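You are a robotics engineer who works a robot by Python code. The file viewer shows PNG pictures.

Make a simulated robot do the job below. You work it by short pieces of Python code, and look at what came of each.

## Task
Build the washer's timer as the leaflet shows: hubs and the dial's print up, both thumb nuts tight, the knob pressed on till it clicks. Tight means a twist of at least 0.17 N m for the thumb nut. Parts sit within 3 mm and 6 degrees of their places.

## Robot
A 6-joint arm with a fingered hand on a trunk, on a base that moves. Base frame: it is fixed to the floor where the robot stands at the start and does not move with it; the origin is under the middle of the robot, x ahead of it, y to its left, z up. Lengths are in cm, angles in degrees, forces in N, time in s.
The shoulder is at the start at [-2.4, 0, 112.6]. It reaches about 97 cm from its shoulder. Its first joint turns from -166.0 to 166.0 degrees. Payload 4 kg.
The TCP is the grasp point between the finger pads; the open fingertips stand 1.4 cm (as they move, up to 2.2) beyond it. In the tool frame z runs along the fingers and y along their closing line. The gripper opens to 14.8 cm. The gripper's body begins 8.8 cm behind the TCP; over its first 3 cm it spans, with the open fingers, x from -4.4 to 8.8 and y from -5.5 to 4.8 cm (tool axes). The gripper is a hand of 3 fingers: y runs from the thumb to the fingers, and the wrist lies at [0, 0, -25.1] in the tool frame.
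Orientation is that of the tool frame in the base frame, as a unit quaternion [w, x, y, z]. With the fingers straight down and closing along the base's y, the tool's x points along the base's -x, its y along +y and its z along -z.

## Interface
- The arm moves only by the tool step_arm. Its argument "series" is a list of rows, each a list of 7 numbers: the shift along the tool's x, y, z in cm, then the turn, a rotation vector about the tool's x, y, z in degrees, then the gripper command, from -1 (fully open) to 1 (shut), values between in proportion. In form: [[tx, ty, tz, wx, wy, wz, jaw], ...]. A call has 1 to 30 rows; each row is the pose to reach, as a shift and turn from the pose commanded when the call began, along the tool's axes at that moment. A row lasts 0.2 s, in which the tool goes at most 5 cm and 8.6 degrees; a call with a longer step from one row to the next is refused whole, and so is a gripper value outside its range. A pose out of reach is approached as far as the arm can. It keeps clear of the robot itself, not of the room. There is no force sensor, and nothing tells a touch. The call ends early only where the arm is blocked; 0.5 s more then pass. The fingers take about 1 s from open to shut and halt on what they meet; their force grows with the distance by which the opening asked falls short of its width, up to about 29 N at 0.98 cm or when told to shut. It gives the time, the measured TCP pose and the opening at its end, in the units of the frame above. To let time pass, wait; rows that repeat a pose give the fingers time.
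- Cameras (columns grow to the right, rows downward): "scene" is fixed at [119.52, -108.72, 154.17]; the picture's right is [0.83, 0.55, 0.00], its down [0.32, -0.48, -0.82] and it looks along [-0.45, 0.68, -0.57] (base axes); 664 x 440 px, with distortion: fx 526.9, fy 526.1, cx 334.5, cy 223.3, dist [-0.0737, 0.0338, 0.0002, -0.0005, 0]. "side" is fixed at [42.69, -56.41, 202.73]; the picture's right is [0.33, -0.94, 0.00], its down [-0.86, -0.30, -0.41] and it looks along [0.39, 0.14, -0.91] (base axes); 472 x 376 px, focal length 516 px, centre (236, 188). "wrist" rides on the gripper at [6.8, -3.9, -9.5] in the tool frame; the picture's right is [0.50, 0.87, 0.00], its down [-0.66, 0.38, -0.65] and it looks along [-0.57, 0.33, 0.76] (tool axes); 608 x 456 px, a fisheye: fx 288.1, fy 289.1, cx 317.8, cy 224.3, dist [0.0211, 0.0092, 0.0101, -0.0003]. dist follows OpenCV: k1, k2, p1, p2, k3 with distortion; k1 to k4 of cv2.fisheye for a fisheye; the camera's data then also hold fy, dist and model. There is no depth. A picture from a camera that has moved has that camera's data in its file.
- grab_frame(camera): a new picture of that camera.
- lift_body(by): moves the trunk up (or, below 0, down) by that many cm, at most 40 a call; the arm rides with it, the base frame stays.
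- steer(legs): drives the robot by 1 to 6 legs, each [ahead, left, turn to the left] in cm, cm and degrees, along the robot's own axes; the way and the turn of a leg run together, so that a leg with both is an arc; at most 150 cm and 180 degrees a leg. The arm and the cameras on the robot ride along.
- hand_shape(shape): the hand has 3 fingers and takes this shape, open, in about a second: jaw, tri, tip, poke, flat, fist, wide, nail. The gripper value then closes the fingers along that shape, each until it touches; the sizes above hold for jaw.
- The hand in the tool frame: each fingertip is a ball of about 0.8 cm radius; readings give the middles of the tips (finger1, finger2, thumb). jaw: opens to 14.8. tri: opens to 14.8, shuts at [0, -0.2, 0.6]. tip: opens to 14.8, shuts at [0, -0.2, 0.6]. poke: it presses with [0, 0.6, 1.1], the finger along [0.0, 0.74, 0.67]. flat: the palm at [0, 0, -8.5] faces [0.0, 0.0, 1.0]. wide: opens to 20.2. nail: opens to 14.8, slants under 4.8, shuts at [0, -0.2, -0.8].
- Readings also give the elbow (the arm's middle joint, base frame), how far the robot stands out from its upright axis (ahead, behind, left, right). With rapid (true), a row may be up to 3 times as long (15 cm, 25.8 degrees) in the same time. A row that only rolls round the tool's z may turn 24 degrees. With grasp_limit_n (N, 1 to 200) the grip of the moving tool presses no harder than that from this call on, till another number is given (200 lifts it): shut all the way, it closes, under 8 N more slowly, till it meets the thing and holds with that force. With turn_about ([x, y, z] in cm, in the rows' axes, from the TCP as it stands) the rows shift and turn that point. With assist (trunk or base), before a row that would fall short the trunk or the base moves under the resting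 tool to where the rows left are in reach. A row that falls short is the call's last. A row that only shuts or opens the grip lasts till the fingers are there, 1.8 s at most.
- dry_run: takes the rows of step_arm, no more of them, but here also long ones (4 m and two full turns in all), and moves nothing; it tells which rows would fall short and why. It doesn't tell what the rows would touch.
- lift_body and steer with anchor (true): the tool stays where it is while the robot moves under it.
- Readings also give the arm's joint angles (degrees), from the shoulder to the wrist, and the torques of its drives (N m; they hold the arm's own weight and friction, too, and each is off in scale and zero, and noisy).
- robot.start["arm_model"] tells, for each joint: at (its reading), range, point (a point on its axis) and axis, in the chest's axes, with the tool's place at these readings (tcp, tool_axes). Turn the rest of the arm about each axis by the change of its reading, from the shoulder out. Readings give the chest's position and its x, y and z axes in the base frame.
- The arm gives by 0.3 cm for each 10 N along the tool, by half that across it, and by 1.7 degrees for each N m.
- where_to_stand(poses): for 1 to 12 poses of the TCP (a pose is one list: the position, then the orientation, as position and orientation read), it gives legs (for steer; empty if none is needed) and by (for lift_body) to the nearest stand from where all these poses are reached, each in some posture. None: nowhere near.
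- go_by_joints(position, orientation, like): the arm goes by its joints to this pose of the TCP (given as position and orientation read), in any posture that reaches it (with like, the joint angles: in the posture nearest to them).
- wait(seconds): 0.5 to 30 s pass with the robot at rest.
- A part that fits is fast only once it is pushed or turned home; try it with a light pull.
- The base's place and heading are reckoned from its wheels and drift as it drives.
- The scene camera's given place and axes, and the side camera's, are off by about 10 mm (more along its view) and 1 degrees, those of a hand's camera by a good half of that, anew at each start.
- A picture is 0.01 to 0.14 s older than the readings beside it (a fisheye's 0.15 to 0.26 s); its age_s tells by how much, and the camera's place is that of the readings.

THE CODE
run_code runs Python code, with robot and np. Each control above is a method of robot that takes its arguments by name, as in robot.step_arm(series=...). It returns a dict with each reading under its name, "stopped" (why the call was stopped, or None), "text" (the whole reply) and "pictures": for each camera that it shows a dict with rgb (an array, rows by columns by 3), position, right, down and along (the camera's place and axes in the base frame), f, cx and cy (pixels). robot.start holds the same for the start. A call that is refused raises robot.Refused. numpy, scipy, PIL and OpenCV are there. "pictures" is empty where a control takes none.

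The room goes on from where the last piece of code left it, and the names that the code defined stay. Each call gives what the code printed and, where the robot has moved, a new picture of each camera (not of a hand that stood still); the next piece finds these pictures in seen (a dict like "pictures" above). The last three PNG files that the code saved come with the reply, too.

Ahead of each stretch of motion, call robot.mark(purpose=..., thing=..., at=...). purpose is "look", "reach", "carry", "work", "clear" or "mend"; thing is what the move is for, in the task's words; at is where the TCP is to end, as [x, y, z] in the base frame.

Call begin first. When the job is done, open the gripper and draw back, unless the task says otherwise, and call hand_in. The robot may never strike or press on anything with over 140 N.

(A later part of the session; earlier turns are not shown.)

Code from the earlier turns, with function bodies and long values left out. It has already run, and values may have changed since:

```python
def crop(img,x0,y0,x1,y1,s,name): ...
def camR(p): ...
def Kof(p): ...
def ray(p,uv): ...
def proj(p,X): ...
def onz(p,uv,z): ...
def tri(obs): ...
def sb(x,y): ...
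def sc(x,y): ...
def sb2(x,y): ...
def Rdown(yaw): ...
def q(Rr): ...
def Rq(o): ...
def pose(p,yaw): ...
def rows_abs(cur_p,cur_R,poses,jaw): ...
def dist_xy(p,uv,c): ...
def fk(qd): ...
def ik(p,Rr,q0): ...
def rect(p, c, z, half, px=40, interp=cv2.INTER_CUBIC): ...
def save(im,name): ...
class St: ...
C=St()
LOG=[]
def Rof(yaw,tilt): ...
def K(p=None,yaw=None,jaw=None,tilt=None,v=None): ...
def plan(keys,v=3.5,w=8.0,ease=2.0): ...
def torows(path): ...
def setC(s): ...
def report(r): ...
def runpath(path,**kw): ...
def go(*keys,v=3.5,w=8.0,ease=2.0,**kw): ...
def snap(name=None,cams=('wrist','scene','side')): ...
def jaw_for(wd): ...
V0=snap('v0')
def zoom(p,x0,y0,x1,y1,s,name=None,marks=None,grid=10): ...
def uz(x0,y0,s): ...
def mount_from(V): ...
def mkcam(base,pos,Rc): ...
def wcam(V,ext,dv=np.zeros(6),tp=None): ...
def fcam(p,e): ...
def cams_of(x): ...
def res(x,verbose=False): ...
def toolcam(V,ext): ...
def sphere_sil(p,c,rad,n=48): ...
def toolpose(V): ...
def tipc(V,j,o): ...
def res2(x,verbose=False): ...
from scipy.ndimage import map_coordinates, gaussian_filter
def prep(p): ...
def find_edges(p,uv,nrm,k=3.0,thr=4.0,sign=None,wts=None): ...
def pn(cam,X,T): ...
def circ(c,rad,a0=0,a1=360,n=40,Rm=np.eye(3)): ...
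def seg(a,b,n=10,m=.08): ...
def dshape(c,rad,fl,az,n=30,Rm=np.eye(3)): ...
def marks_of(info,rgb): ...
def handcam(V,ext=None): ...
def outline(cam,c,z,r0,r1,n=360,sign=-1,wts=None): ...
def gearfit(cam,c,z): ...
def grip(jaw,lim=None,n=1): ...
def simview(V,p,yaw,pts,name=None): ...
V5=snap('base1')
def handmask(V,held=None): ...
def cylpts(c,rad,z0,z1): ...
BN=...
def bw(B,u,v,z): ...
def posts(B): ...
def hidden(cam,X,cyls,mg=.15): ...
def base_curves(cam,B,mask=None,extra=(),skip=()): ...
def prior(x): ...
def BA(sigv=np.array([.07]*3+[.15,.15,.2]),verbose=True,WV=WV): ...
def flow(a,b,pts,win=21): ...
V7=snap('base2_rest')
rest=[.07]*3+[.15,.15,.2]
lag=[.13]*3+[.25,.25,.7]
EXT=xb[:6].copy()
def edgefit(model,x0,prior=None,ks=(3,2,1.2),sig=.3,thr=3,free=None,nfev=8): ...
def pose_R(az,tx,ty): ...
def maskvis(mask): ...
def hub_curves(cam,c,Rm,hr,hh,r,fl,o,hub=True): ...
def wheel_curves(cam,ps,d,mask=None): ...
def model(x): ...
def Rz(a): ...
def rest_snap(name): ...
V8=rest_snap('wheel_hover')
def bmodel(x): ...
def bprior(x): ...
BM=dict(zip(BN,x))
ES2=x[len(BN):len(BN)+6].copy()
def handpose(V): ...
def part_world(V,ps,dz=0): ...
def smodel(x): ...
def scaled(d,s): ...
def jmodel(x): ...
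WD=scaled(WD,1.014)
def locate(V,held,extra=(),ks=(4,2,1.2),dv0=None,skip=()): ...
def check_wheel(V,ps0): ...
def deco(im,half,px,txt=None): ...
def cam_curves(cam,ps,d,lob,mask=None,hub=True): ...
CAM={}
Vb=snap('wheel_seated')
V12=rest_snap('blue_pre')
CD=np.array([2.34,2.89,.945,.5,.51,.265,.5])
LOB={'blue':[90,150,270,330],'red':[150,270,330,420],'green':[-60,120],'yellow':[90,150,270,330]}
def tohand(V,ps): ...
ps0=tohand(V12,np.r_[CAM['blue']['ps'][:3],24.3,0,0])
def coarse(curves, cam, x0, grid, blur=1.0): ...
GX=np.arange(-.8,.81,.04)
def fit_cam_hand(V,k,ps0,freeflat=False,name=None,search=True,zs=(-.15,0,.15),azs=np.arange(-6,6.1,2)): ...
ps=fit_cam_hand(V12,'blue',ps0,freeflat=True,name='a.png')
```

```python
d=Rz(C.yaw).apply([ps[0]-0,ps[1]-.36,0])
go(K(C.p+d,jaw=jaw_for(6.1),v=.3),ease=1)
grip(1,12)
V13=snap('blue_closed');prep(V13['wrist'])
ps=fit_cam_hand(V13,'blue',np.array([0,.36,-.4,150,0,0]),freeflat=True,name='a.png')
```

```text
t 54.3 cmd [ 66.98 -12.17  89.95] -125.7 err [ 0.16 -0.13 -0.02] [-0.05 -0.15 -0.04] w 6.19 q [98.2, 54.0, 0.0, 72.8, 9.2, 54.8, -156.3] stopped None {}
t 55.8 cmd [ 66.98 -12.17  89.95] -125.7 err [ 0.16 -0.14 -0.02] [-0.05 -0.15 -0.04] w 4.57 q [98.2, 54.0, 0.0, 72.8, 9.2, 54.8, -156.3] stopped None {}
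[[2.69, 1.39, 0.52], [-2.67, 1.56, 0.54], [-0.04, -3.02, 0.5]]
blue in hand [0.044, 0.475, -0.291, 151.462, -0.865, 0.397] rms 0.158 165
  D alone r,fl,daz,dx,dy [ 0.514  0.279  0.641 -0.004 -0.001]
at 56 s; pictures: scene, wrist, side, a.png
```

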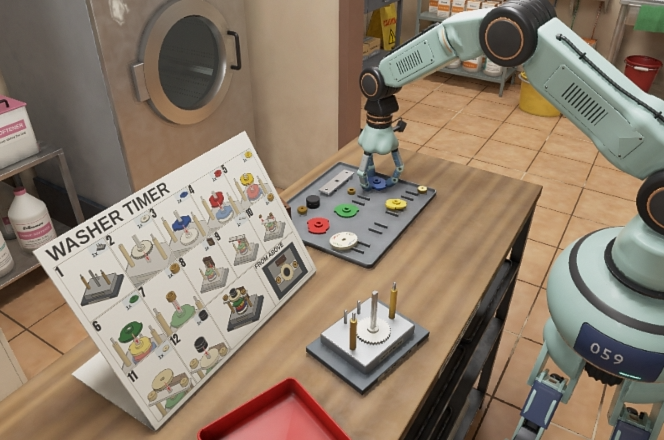

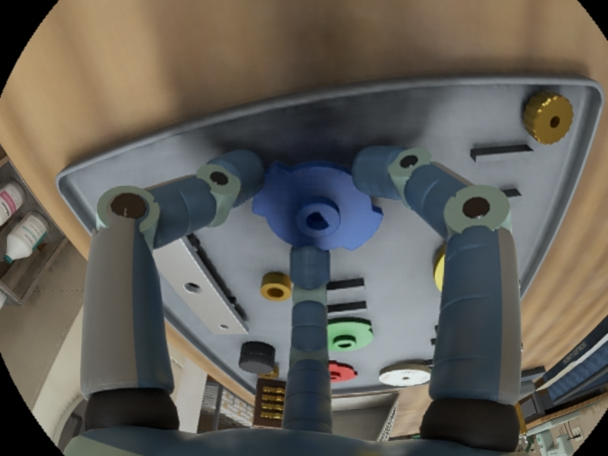

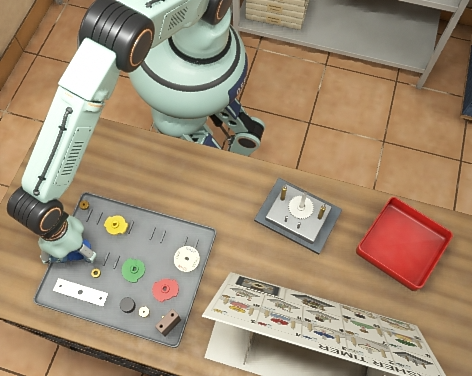

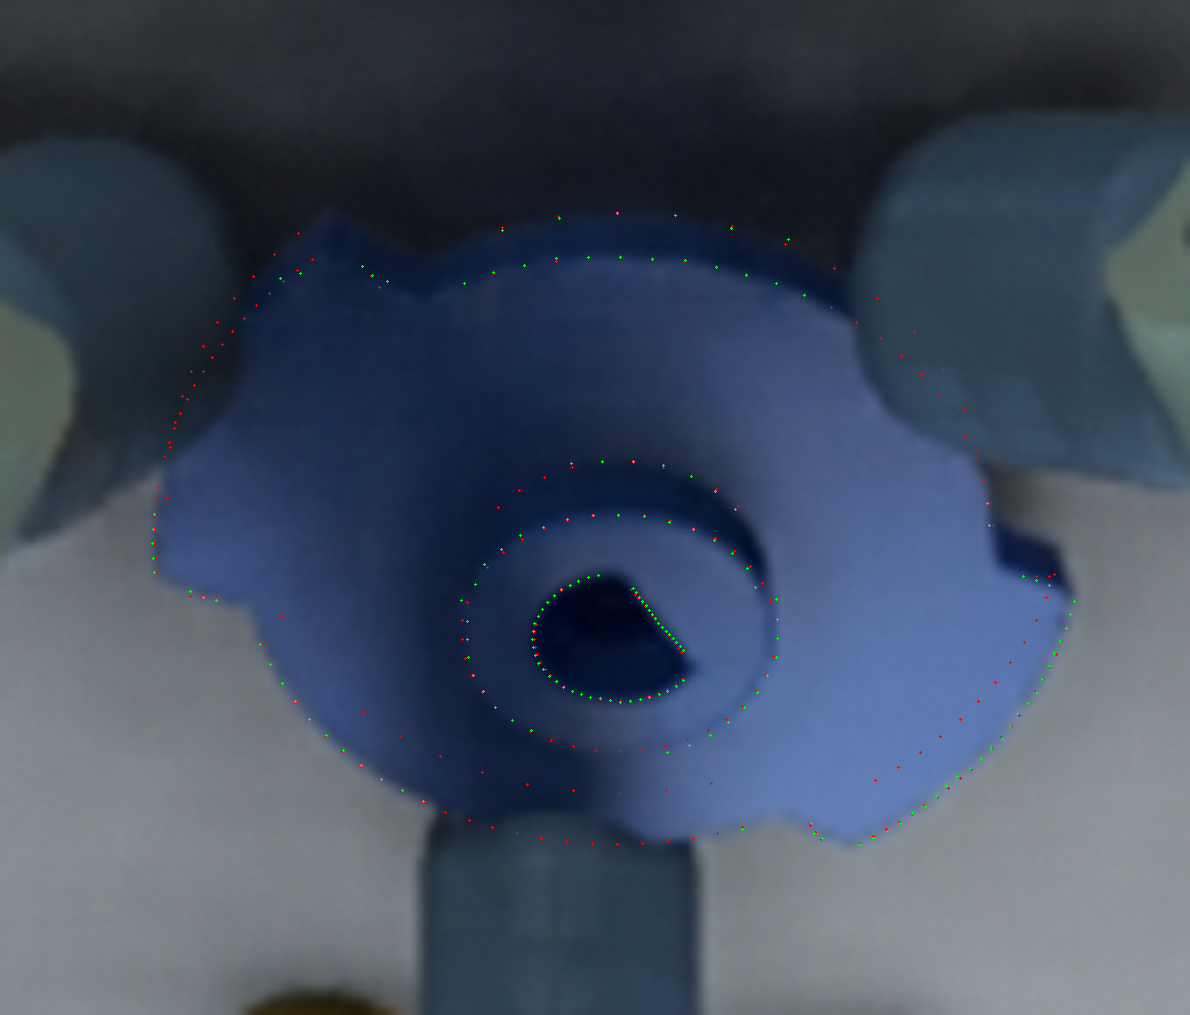

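```python
Vb['tp']=toolpose(Vb);prep(Vb['wrist']);Vb['mask']=handmask(Vb)
def stack(h): return [(bw(BM,0,0,0),2.95,h)]
locate(Vb,None,stack(.6),ks=(6,4,2,1.2))
BV=[V0,V5,V7,V8,Vb];SIGV=np.array([rest,lag,rest,rest,lag])
x=np.r_[[BM[k] for k in BN],ES2,np.concatenate([V['dv'] for V in BV])]
x,info=edgefit(bmodel,x,bprior,ks=(1.5,1.2));print(info['rms'],info['n'])
BM=dict(zip(BN,x));ES2=x[len(BN):len(BN)+6].copy();print({k:round(float(BM[k]),3) for k in BN})
for V,dv in zip(BV,x[len(BN)+6:].reshape(-1,6)): V['dv']=dv.copy()
cb=wcam(Vb,EXT,Vb['dv'],Vb['tp'])
xw,iw=edgefit(lambda x:wheel_curves(cb,x,WD,Vb['mask'])[:4],np.r_[bw(BM,0,0,.6),BM['az'],0,0],ks=(2,1.2));print('seated wheel',(xw[:3]-bw(BM,0,0,0)).round(3),xw[3:].round(2))
def hover_target(ps,th,gap,off=(-.02,-.08,0),at=None,az=None,near=None):
    az=BM['az'] if az is None else az;yaw=az-ps[3]+.1
    yaw+=360*np.round(((C.yaw if near is None else near)-yaw)/360)
    b=ps[:3]+pose_R(*ps[3:6])@[0,0,-th]
    return (bw(BM,0,0,BM['h']) if at is None else at)+[0,0,gap]-Rz(yaw).apply(b)-np.array(off),yaw
tgt,yaw=hover_target(ps,.5,.35,near=-160);print(tgt,yaw)
robot.mark(purpose="carry",thing="blue cam",at=[float(tgt[0]),float(tgt[1]),93.7])
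go(K(C.p+[.2,-.3,3.5],v=2),K([74,-23,100],-133),K([90,-50,104],yaw+5,v=4),K(tgt+[-.3,.2,1.6],yaw,v=2.5),K(tgt,v=1))
V14=rest_snap('blue_hover')
def scene_part(V,c,Rm,curves,name=None):
    sc_=fcam(V['scene'],ES2)
    xs,i3=edgefit(lambda x:curves(sc_,c+x),np.zeros(3),lambda x:np.r_[x@sc_['along']/.02],ks=(1.5,1.));print('scene says: right %.3f down %.3f'%(xs@sc_['right'],xs@sc_['down']),'rms',round(i3['rms'],2))
    if name:
        u,v=proj(sc_,c).astype(int);zoom(V['scene'],u-32,v-25,u+32,v+25,16,name,marks_of(i3,V['scene']['rgb']))
    return xs
def finger_vis(V):
    p,Rh=handpose(V);Rt=Rh*Rdown(0);balls=[]
    for f in V['r']['fingertips']:
        f=np.array(f);u=np.r_[f[:2]/np.linalg.norm(f[:2]),0];rr=np.linalg.norm(f[:2])
        kn=u*(np.interp(rr,[1,3.3,4.4,8.2],[5.0,6.15,6.6,6.9]))+[0,0,np.interp(rr,[1,3.3,8.2],[-2.6,-3.0,-3.3])];b=u*4.0+[0,0,-8.2]
        for t in np.linspace(0,1,7): balls+=[f+(kn-f)*t+u*.25,kn+(b-kn)*t]
    balls=p+Rt.apply(balls)
    def vis(cam,X,uv):
        d=cam['position']-X;d/=np.linalg.norm(d,axis=1,keepdims=True);w=balls[None]-X[:,None];t=(w*d[:,None]).sum(-1)
        return ~((np.linalg.norm(w-t[...,None]*d[:,None],axis=-1)<1.2)&(t>-1.2)).any(1)
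    return vis
def withvis(M,vis):
    return [(c,X,T,dict(o,vis=(lambda cam,X,uv,o=o:vis(cam,X,uv)&(o['vis'](cam,X,uv) if o.get('vis') else True)))) for c,X,T,o in M]
def check_cam(V,k,ps0,h,scene=True,search=False):
    ps=fit_cam_hand(V,k,ps0,search=search,name=None)
    locate(V,[cylpts(ps[:2],3.05,ps[2]-.6,ps[2]+.1)],stack(h))
    c,az,tl,Rm=part_world(V,ps,-.5);e=c-bw(BM,0,0,BM['h']);print('bottom - shaft top',e.round(3),'az err',round((az-BM['az']+180)%360-180,2),'tilt',tl.round(2),'tau',V['r']['joint torques'])
    xs=None
    if scene:
        vis=finger_vis(V);xs=scene_part(V,part_world(V,ps)[0],Rm,lambda cam,c:withvis(cam_curves(cam,np.r_[c,az,-tl[1],tl[0]],CD,LOB[k]),vis),'b.png')
    zoom(V['wrist'],180,0,450,270,4,'a.png',marks_of(V['binfo'],V['wrist']['rgb']))
    return ps,e,(az-BM['az']+180)%360-180,xs
ps,e,da,xs=check_cam(V14,'blue',ps,.6)
```

```text
dv [ 0.1  -0.02 -0.17 -0.32  0.18 -0.05] rms 0.182 314 hand-cmd [-0.093  0.04   0.034] [-0.21  0.19 -0.27]
0.12671158105898447 1639
{'x': 94.838, 'y': -56.895, 'z': 91.353, 'al': -8.135, 'uf': 3.777, 'ub': -5.837, 'vl': 6.105, 'vr': -6.103, 'zf': -2.119, 'fuf': 5.418, 'fub': -6.921, 'fvl': 8.457, 'fvr': -8.496, 'pu': -0.017, 'pv': 4.828, 'pr': 0.531, 'ph': 6.184, 'sr': 0.247, 'sh': 7.434, 'qu': -4.646, 'qv': 1.62, 'qr': 0.274, 'qh': 2.348, 'r': 0.493, 'fl': 0.182, 'az': -7.952, 'h': 8.627}
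seated wheel [-0.024  0.038  0.691] [-8.48  0.95 -0.4 ]
[ 94.73085913 -56.36299144 101.12091998] -159.31379489174532
t 60.5 cmd [ 94.73 -56.36 101.12] -159.3 err [0.11 0.   0.19] [ 0.02 -0.11 -0.07] w 4.29 q [46.2, 22.1, 0.0, 99.6, 7.0, 53.2, -69.2] stopped None {}
t 61.0 cmd [ 94.73 -56.36 101.12] -159.3 err [0.09 0.02 0.22] [ 0.02 -0.11 -0.07] w 4.22 q [46.2, 22.1, 0.0, 99.6, 7.0, 53.3, -69.3] stopped None {}
blue in hand [0.183, 0.66, -0.388, 153.849, -0.422, 0.734] rms 0.147 161
dv [-0.02 -0.05 -0.14 -0.1   0.34  0.09] rms 0.108 157 hand-cmd [0.04  0.02  0.062] [-0.19  0.18  0.01]
bottom - shaft top [-0.003 -0.128  0.317] az err 2.5 tilt [-0.35 -0.46] tau [2.46, -16.69, 0.7, -6.61, -0.19, 0.05, 0.15]
scene says: right -0.133 down 0.031 rms 0.11
at 61 s; pictures: scene, wrist, side, b.png, a.png
```

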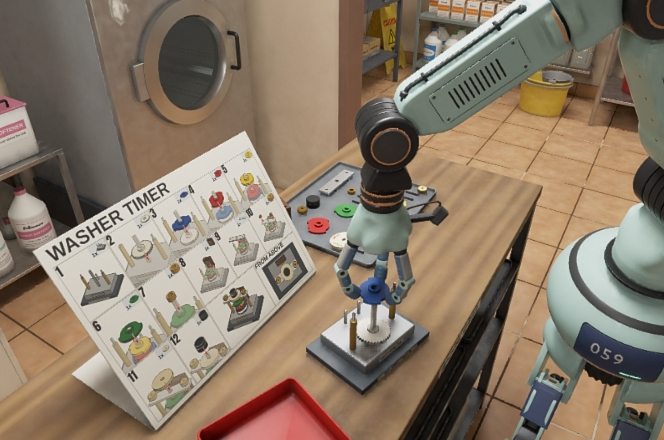

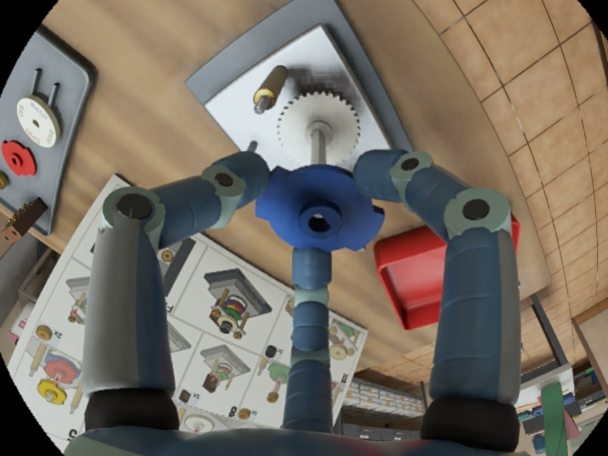

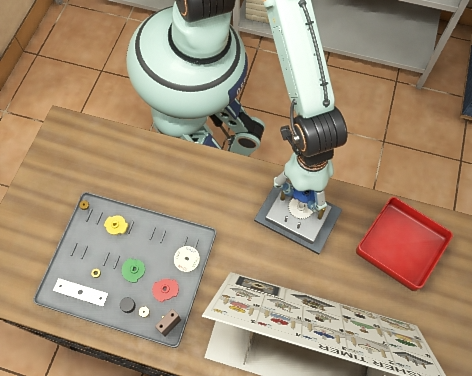

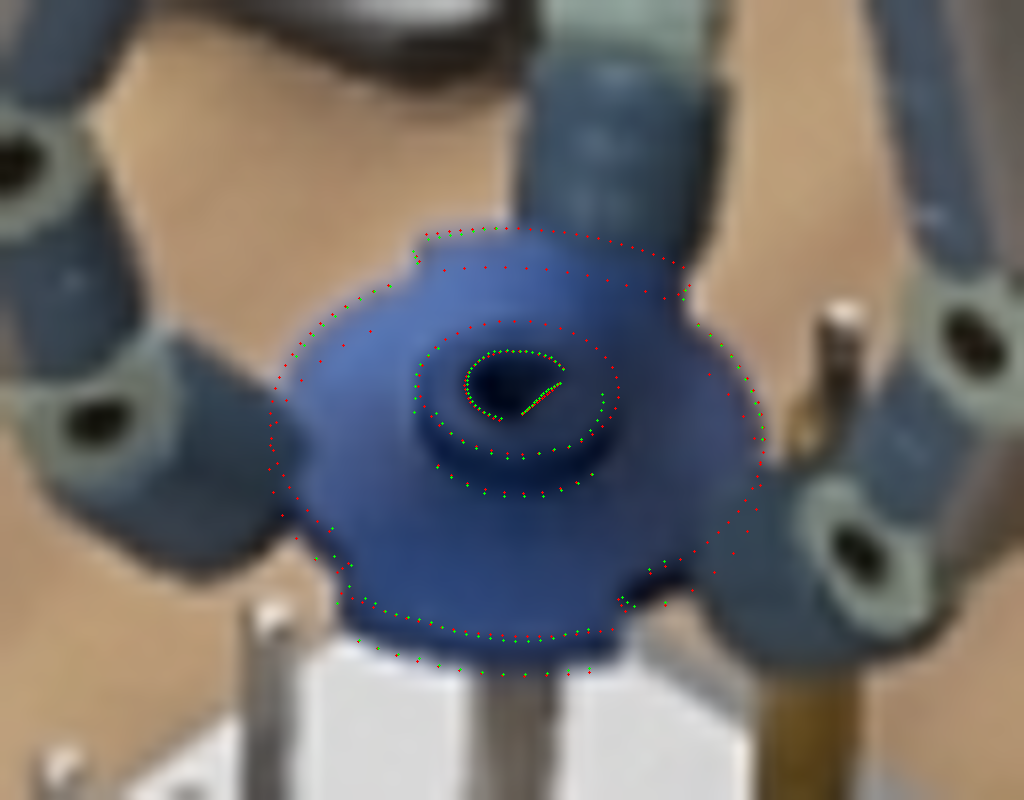

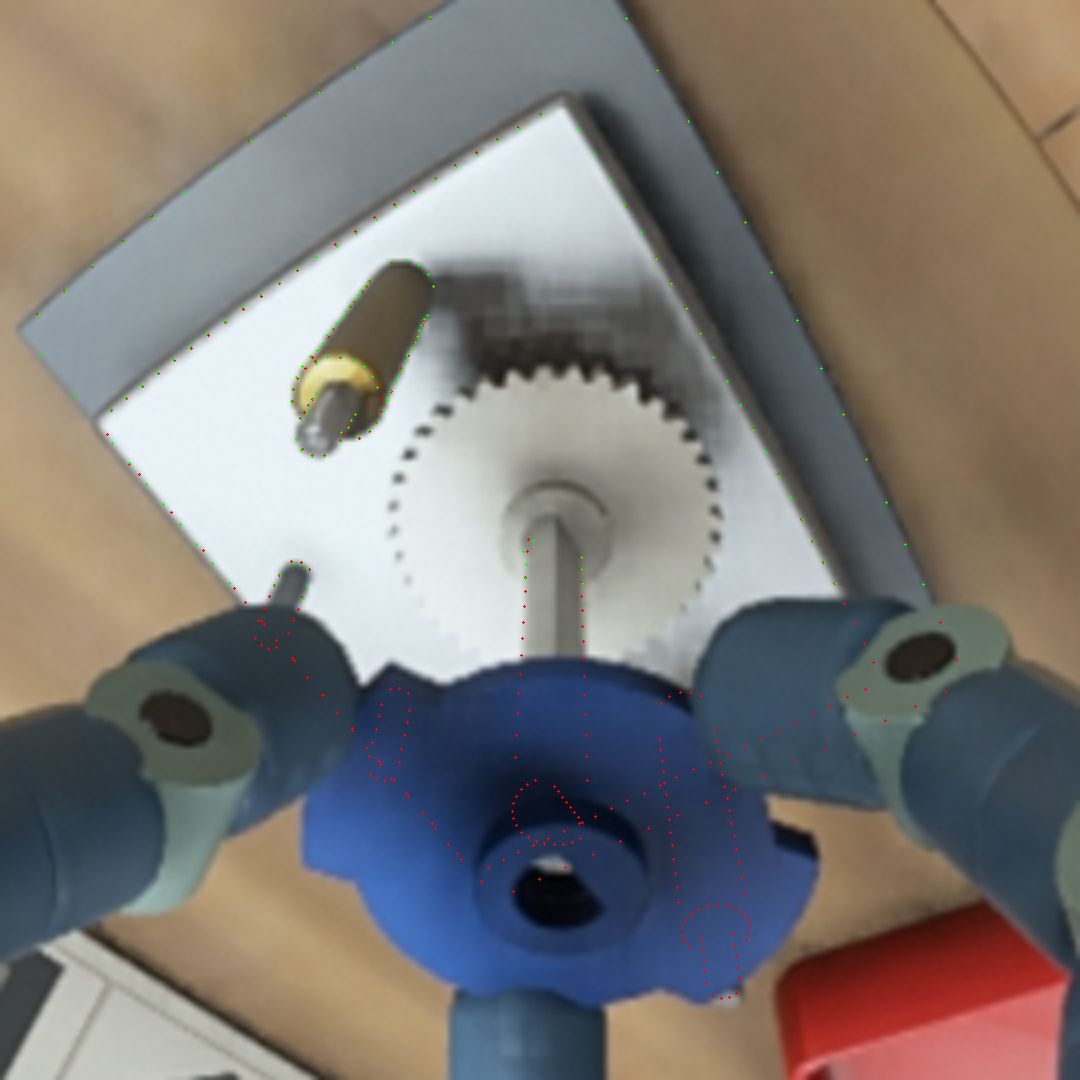

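```python
print(V13['r']['fingertips'],LOG[-2][2]['fingertips'],V14['r']['fingertips'])
CD=CD*1.01
ps,e,da,xs=check_cam(V14,'blue',ps,.6)
def correct(ps,e,da,dz=0,aim=(-.012,0)):
    yaw=C.yaw-da;b=np.r_[ps[:2],0]
    return C.p+Rz(C.yaw).apply(b)-Rz(yaw).apply(b)-np.array([e[0]-aim[0],e[1]-aim[1],-dz]),yaw
p,yaw=correct(ps,e,da,-(e[2]-.12))
go(K(p,yaw,v=.2),ease=1)
V15=rest_snap('blue_hover2');ps,e,da,xs=check_cam(V15,'blue',ps,.6);print(C.last['fingertips'])
```

```text
[[2.69, 1.39, 0.52], [-2.67, 1.56, 0.54], [-0.04, -3.02, 0.5]] [[2.47, 1.48, 0.63], [-2.83, 1.61, 0.65], [0.02, -2.75, 0.5]] [[2.47, 1.48, 0.63], [-2.83, 1.61, 0.65], [-0.05, -2.69, 0.61]]
blue in hand [0.249, 0.699, -0.483, 154.001, -0.458, 0.785] rms 0.153 160
dv [-0.02 -0.05 -0.14 -0.1   0.34  0.08] rms 0.112 158 hand-cmd [0.04  0.02  0.061] [-0.19  0.18  0.01]
bottom - shaft top [-0.052 -0.188  0.222] az err 2.65 tilt [-0.39 -0.51] tau [2.46, -16.69, 0.7, -6.61, -0.19, 0.05, 0.15]
scene says: right -0.052 down -0.054 rms 0.13
t 61.9 cmd [ 94.81 -56.18 101.02] -162.0 err [0.1  0.01 0.01] [ 0.02 -0.11 -0.21] w 4.22 q [46.3, 22.1, 0.0, 99.9, 7.1, 53.0, -66.6] stopped None {}
t 62.4 cmd [ 94.81 -56.18 101.02] -162.0 err [ 0.08 -0.    0.01] [ 0.02 -0.11 -0.21] w 4.22 q [46.3, 22.1, 0.0, 99.9, 7.1, 53.0, -66.6] stopped None {}
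blue in hand [0.249, 0.7, -0.483, 154.016, -0.582, 0.846] rms 0.134 159
dv [-0.04  0.03  0.04 -0.02  0.27  0.02] rms 0.111 154 hand-cmd [-0.058 -0.05   0.031] [-0.13  0.13 -0.15]
bottom - shaft top [-0.11  -0.069  0.088] az err -0.15 tilt [-0.5  -0.69] tau [2.45, -16.8, 0.68, -6.43, -0.22, 0.04, 0.17]
scene says: right -0.024 down -0.056 rms 0.14
[[2.47, 1.48, 0.63], [-2.83, 1.61, 0.65], [-0.05, -2.69, 0.61]]
at 62 s; pictures: scene, wrist, side, b.png, a.png
```

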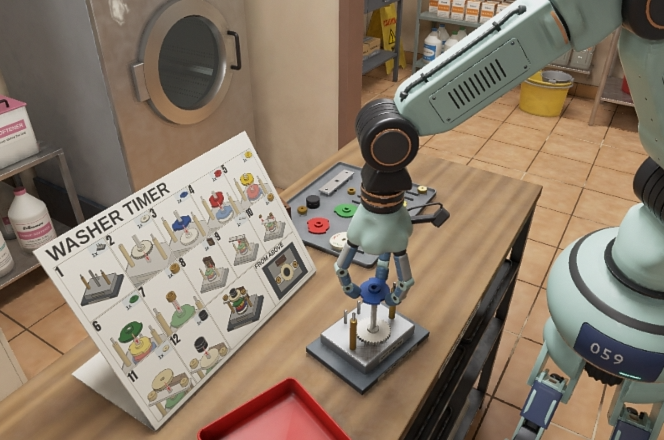

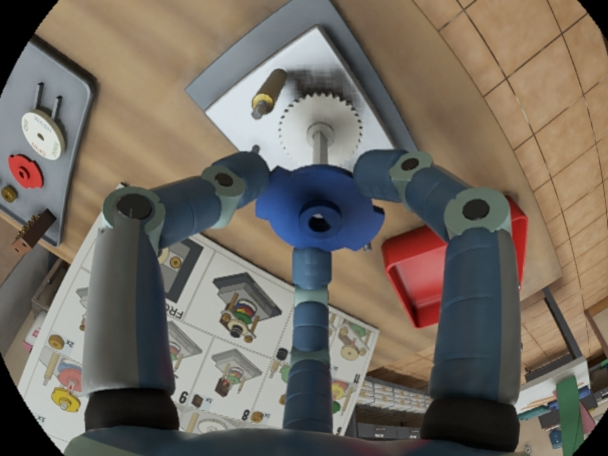

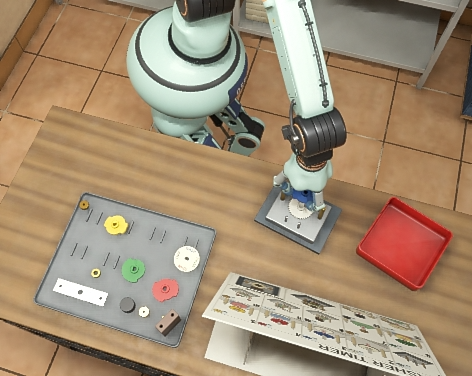

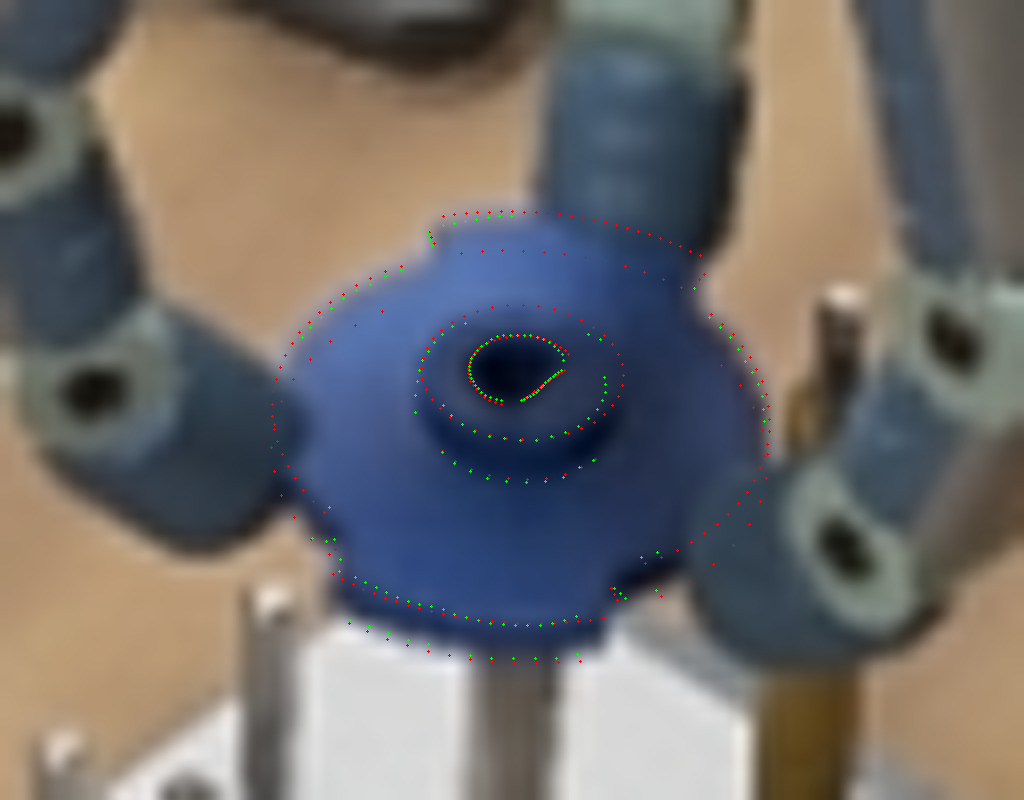

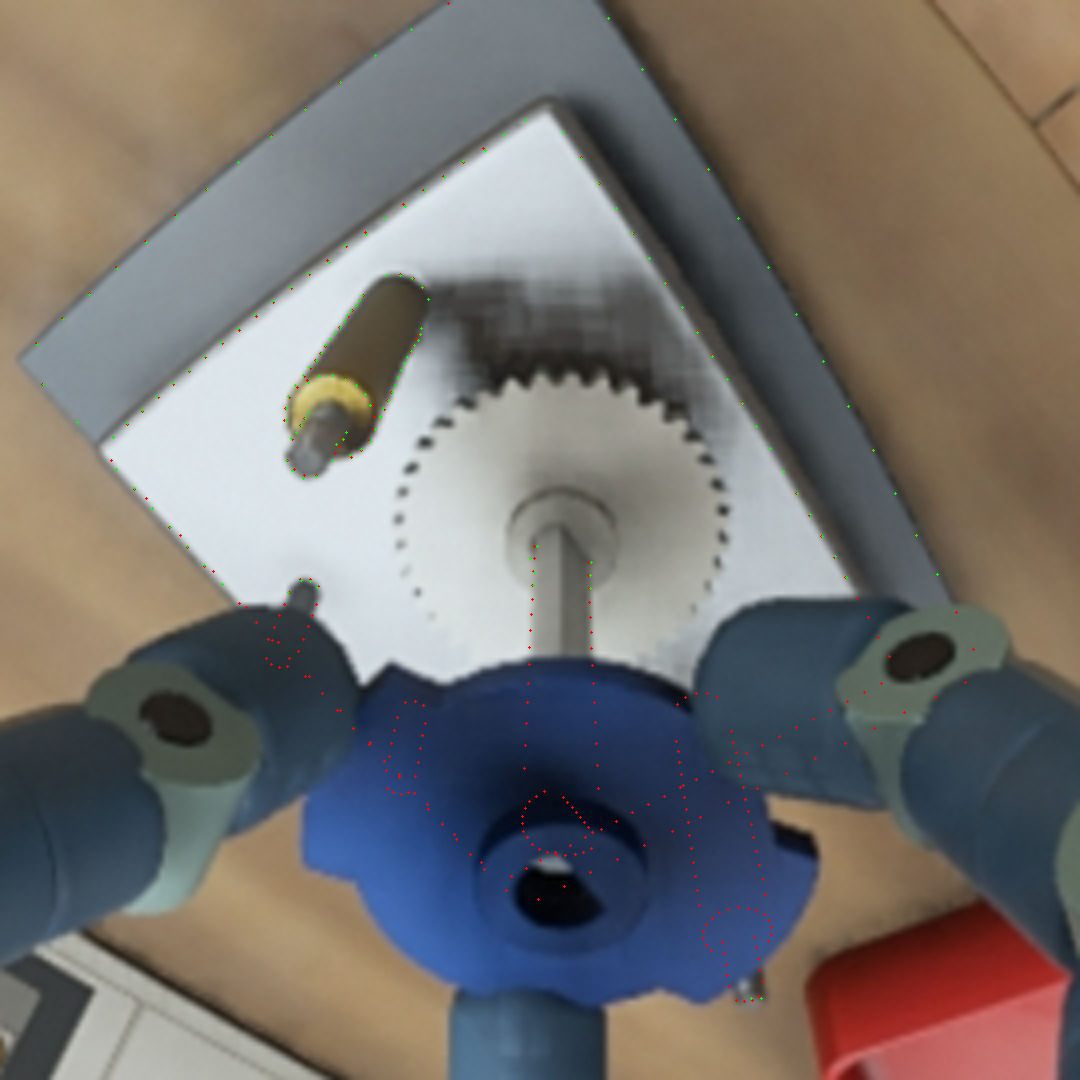

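```python
p,yaw=correct(ps,e,0,0)
go(K(p,v=.2),K(p+[0,0,-.42],v=.15),ease=1)
V16=rest_snap('blue_try');ps,e,da,xs=check_cam(V16,'blue',ps,.6,scene=False);print(C.last['fingertips'])
```

```text
t 63.8 cmd [ 94.9  -56.11 100.6 ] -162.0 err [ 0.02 -0.19  0.02] [ 0.02 -0.11 -0.21] w 4.47 q [46.1, 22.3, 0.0, 100.3, 7.1, 52.4, -66.5] stopped None {}
t 64.3 cmd [ 94.9  -56.11 100.6 ] -162.0 err [ 0.02 -0.19  0.02] [ 0.02 -0.11 -0.21] w 4.47 q [46.1, 22.3, 0.0, 100.3, 7.1, 52.4, -66.5] stopped None {}
blue in hand [0.22, 0.687, -0.441, 154.282, -1.423, 0.147] rms 0.115 160
dv [-0.01  0.06  0.05 -0.17  0.28  0.07] rms 0.107 151 hand-cmd [-0.018 -0.111  0.072] [-0.19  0.14 -0.12]
bottom - shaft top [ 0.044 -0.035 -0.248] az err 0.16 tilt [ 0.44 -1.21] tau [2.16, -16.91, 0.91, -6.44, -0.05, 0.01, 0.13]
[[2.47, 1.48, 0.63], [-2.71, 1.72, 0.62], [-0.05, -2.65, 0.54]]
at 64 s; pictures: scene, wrist, side, a.png
```

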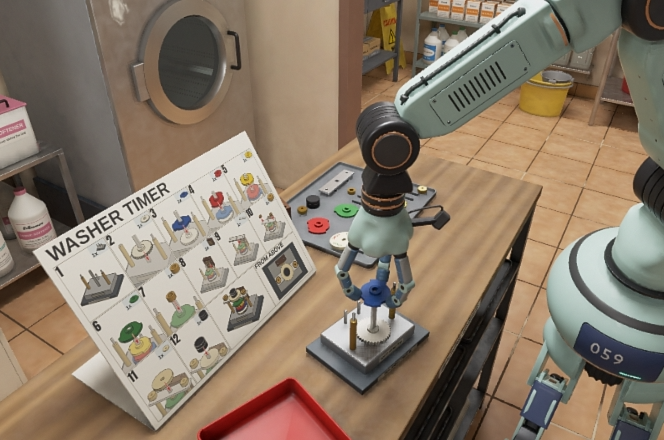

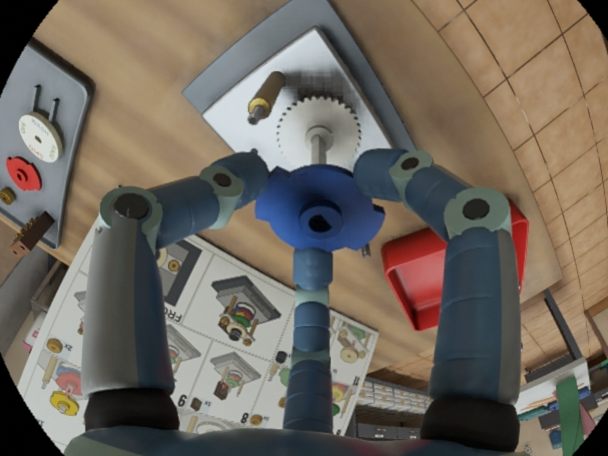

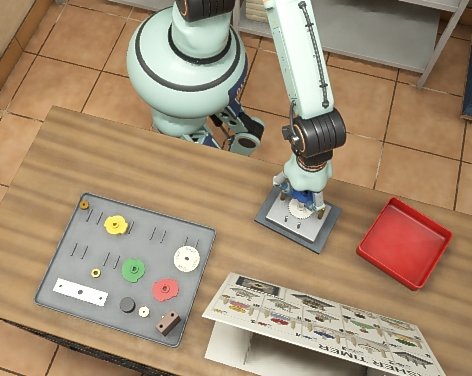

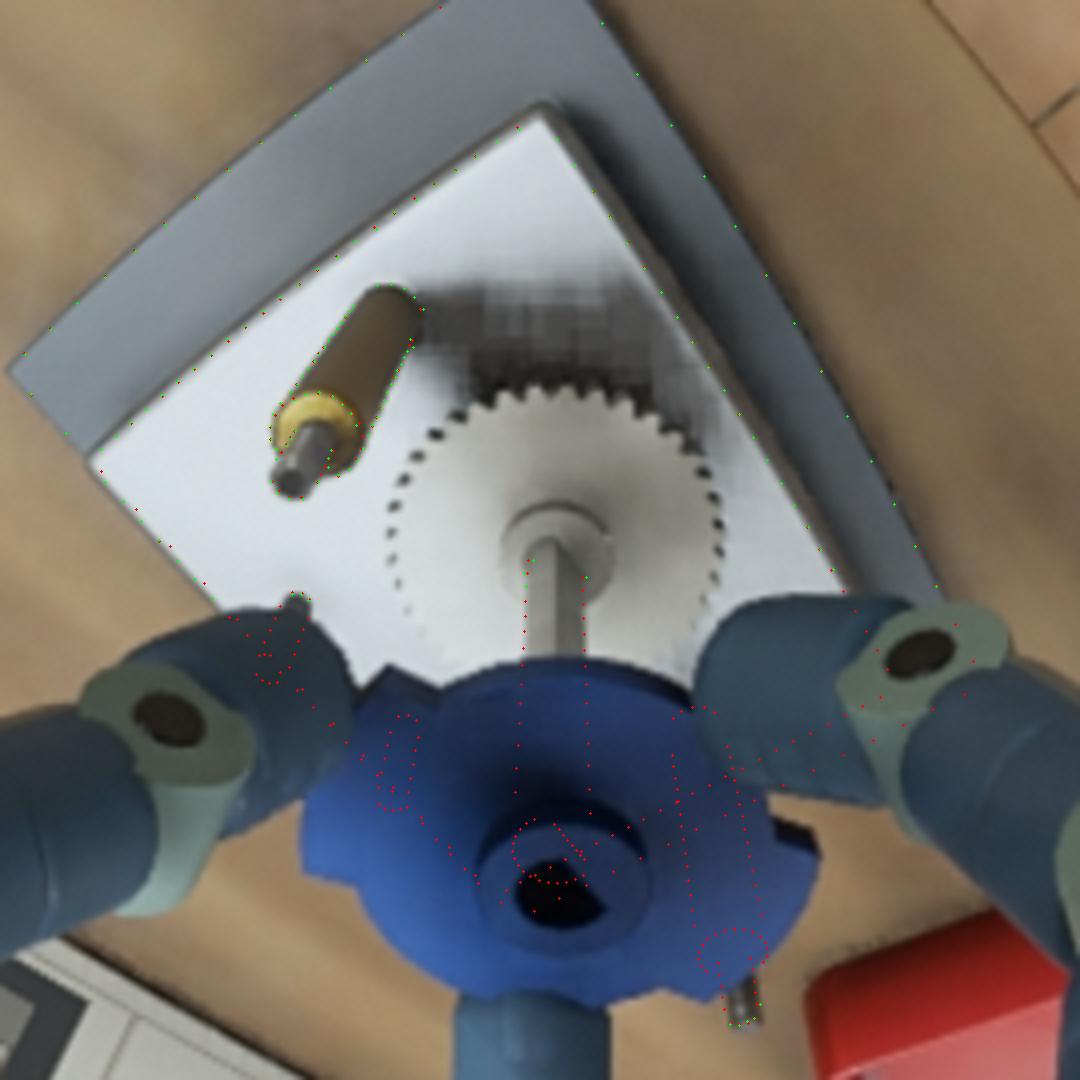

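```python
go(K(C.p+[-.04,0.03,-1.2],v=.4),ease=1)
print(C.last['joint torques'],C.last['fingertips'])
V17=snap('blue_on');V17['tp']=toolpose(V17);prep(V17['wrist']);ps,e,da,xs=check_cam(V17,'blue',ps,.6,scene=False)
if e[2]<-1.1 and abs(ps[2]+.44)<.2:
    go(K([C.p[0]+.02,C.p[1],93.75],v=1.2),ease=2);print(C.last['joint torques'],C.last['fingertips'])
    V18=snap('blue_down');zoom(V18['scene'],325,260,425,380,8,'b.png')
```

```text
t 65.4 cmd [ 94.86 -56.08  99.4 ] -162.0 err [ 0.01 -0.13  0.24] [ 0.02 -0.11 -0.21] w 4.47 q [46.1, 23.2, 0.0, 100.9, 7.2, 50.9, -66.8] stopped None {}
[2.18, -16.43, 0.81, -5.9, -0.18, -0.08, 0.17] [[2.47, 1.48, 0.63], [-2.71, 1.72, 0.62], [-0.05, -2.65, 0.54]]
blue in hand [0.207, 0.712, -0.443, 154.132, -1.691, -0.08] rms 0.235 149
dv [-0.02  0.05  0.23 -0.16  0.19 -0.02] rms 0.145 153 hand-cmd [-0.05  -0.08   0.374] [-0.22  0.02 -0.19]
bottom - shaft top [-0.009  0.007 -1.146] az err -0.06 tilt [ 0.62 -1.36] tau [2.18, -16.43, 0.81, -5.9, -0.18, -0.08, 0.17]
t 67.3 cmd [ 94.88 -56.08  93.75] -162.0 err [-0.02 -0.05 -0.02] [-0.11 -0.02 -0.21] w 4.43 q [45.6, 28.3, 0.0, 103.6, 8.2, 43.0, -67.6] stopped None {}
[3.37, -16.77, 0.64, -4.16, -0.52, 0.58, 0.1] [[2.47, 1.48, 0.63], [-2.71, 1.72, 0.62], [-0.05, -2.65, 0.54]]
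at 67 s; pictures: scene, wrist, side, a.png, b.png
```

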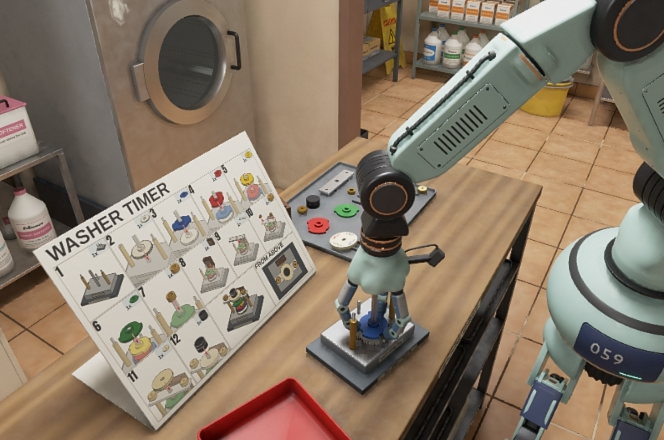

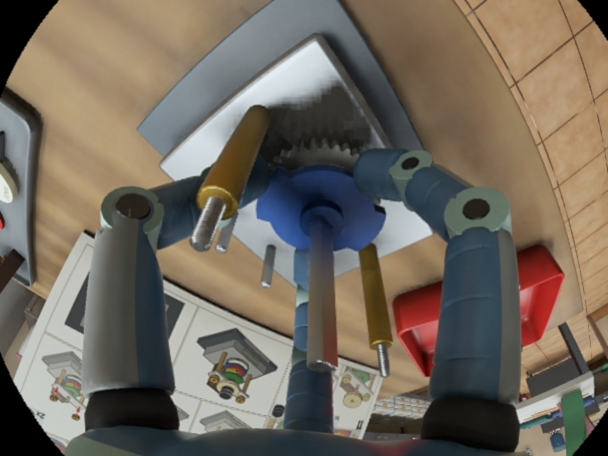

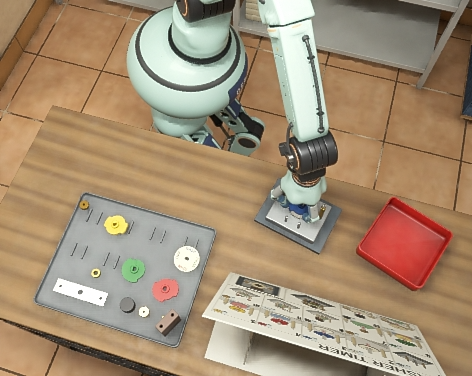

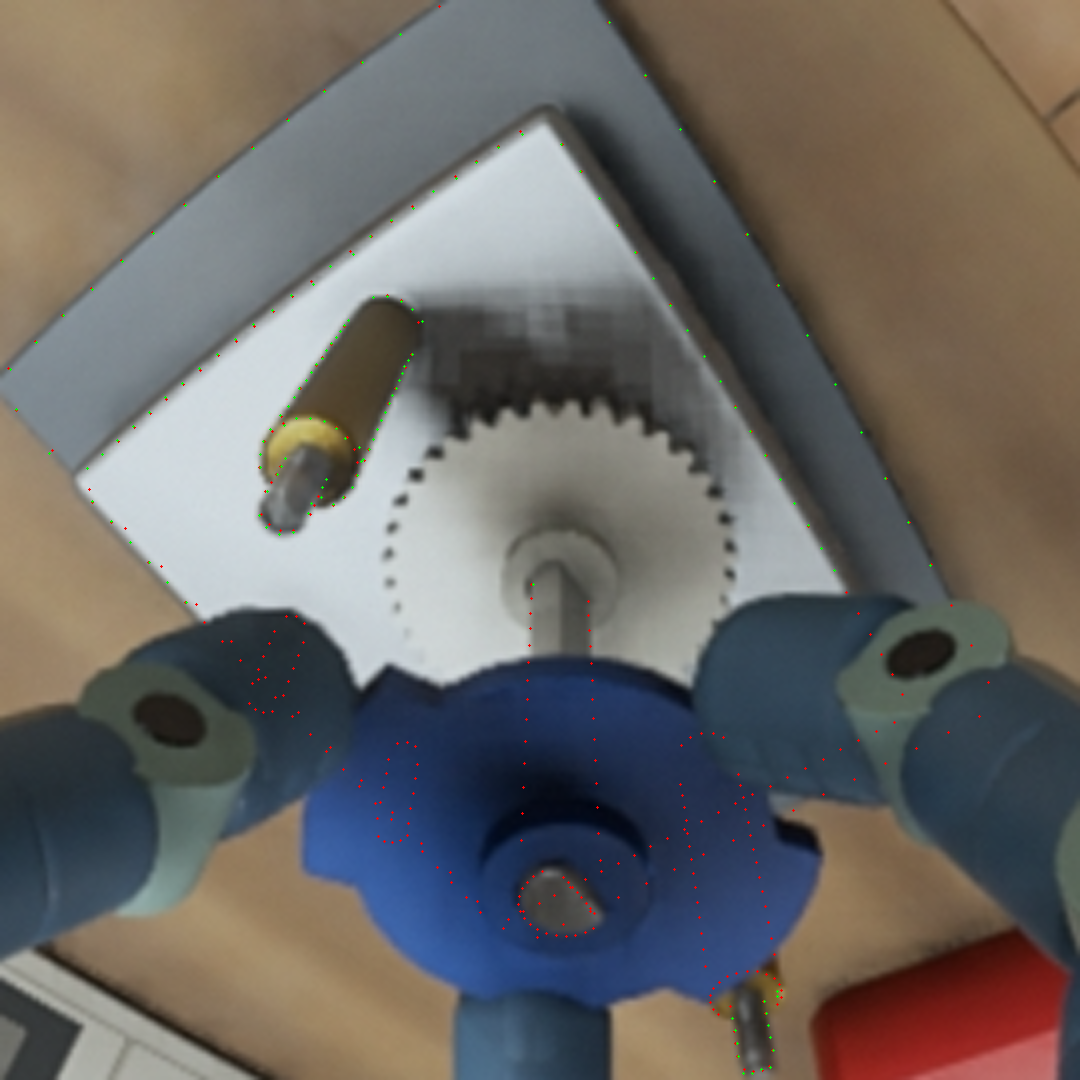

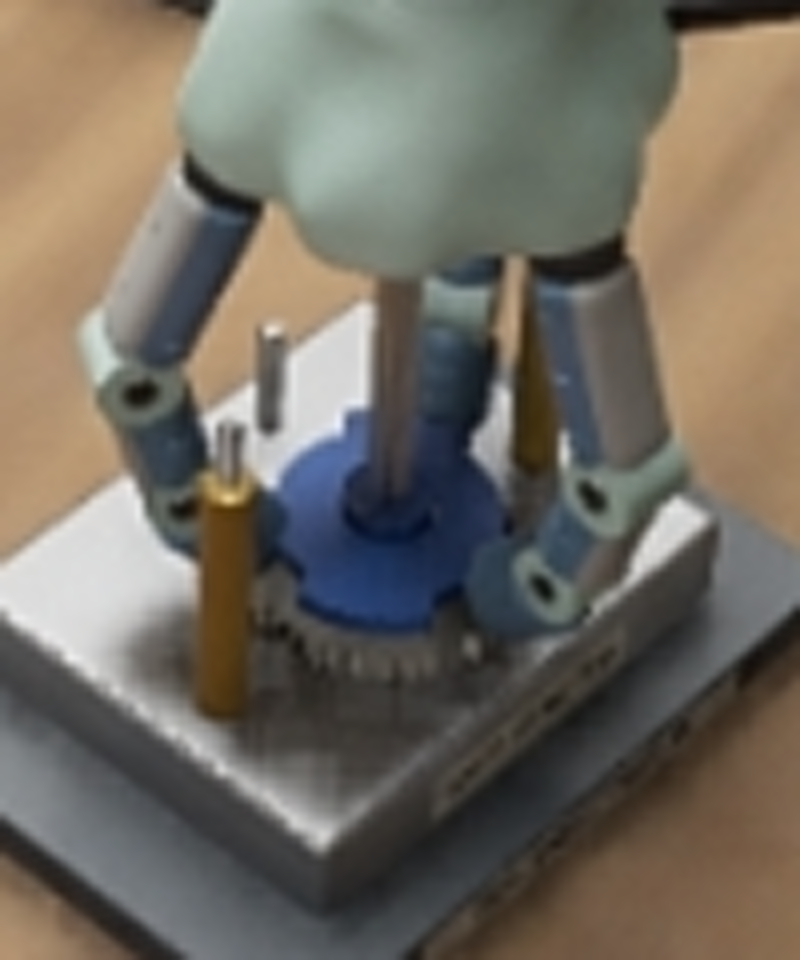

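```python
robot.mark(purpose="clear",thing="blue cam",at=[94.9,-56.2,101.9])
grip(jaw_for(5.9));print(C.last['joint torques'])
go(K([94.88,-56.2,101.9],v=2.5))
Vc=snap('blue_seated')
robot.mark(purpose="reach",thing="red cam",at=[66.5,-35.1,90])
go(K([89,-50.5,103.3],-177),K([70,-36.5,98],-217,v=4),K([66.35,-35.1,92.2],-223.2,v=2.5))
V19=rest_snap('red_pre');print(C.last['fingertips'],C.last['joint torques'])
ps0=tohand(V19,np.r_[CAM['red']['ps'][:3],-75.2,0,0]);ps=fit_cam_hand(V19,'red',ps0,freeflat=True)
print('world by cmd',(V19['p']+Rz(V19['yaw']).apply(ps[:3])).round(2),CAM['red']['ps'][:3].round(2))
zoom(Vc['wrist'],180,0,450,270,4,'b.png');zoom(V19['wrist'],190,80,440,330,5,'a.png');
```

```text
t 68.3 cmd [ 94.88 -56.08  93.75] -162.0 err [ 0.04  0.11 -0.03] [ 0.02 -0.11 -0.21] w 5.75 q [45.6, 28.4, 0.0, 103.5, 8.2, 43.1, -67.6] stopped None {}
[[3.26, 1.91, 0.73], [-3.3, 1.93, 0.59], [0.01, -3.6, 0.68]]
[2.54, -17.72, 0.87, -5.75, -0.19, 0.05, 0.13]
t 70.0 cmd [ 94.88 -56.2  101.9 ] -162.0 err [ 0.17 -0.07  0.03] [ 0.02 -0.11 -0.21] w 5.86 q [46.2, 21.2, 0.0, 99.6, 6.9, 54.2, -66.3] stopped None {}
t 73.2 cmd [ 66.35 -35.1   92.2 ] -223.2 err [0.12 0.05 0.01] [-0.17  0.19  0.02] w 5.86 q [78.1, 52.9, 0.0, 65.4, 8.6, 60.4, -37.5] stopped None {}
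t 73.7 cmd [ 66.35 -35.1   92.2 ] -223.2 err [0.1  0.03 0.04] [-0.17  0.19  0.02] w 5.86 q [78.1, 52.9, 0.0, 65.3, 8.6, 60.4, -37.5] stopped None {}
[[3.26, 1.91, 0.73], [-3.3, 1.93, 0.59], [0.03, -3.76, 0.63]] [3.74, -23.46, 0.73, -6.56, -0.19, 0.04, 0.15]
red in hand [0.012, -0.259, -3.47, 147.303, -0.285, 0.253] rms 0.141 204
  D alone r,fl,daz,dx,dy [0.527 0.284 1.07  0.002 0.003]
world by cmd [ 66.52 -34.9   88.73] [ 66.73 -34.85  88.85]
at 74 s; pictures: scene, wrist, side, b.png, a.png
```

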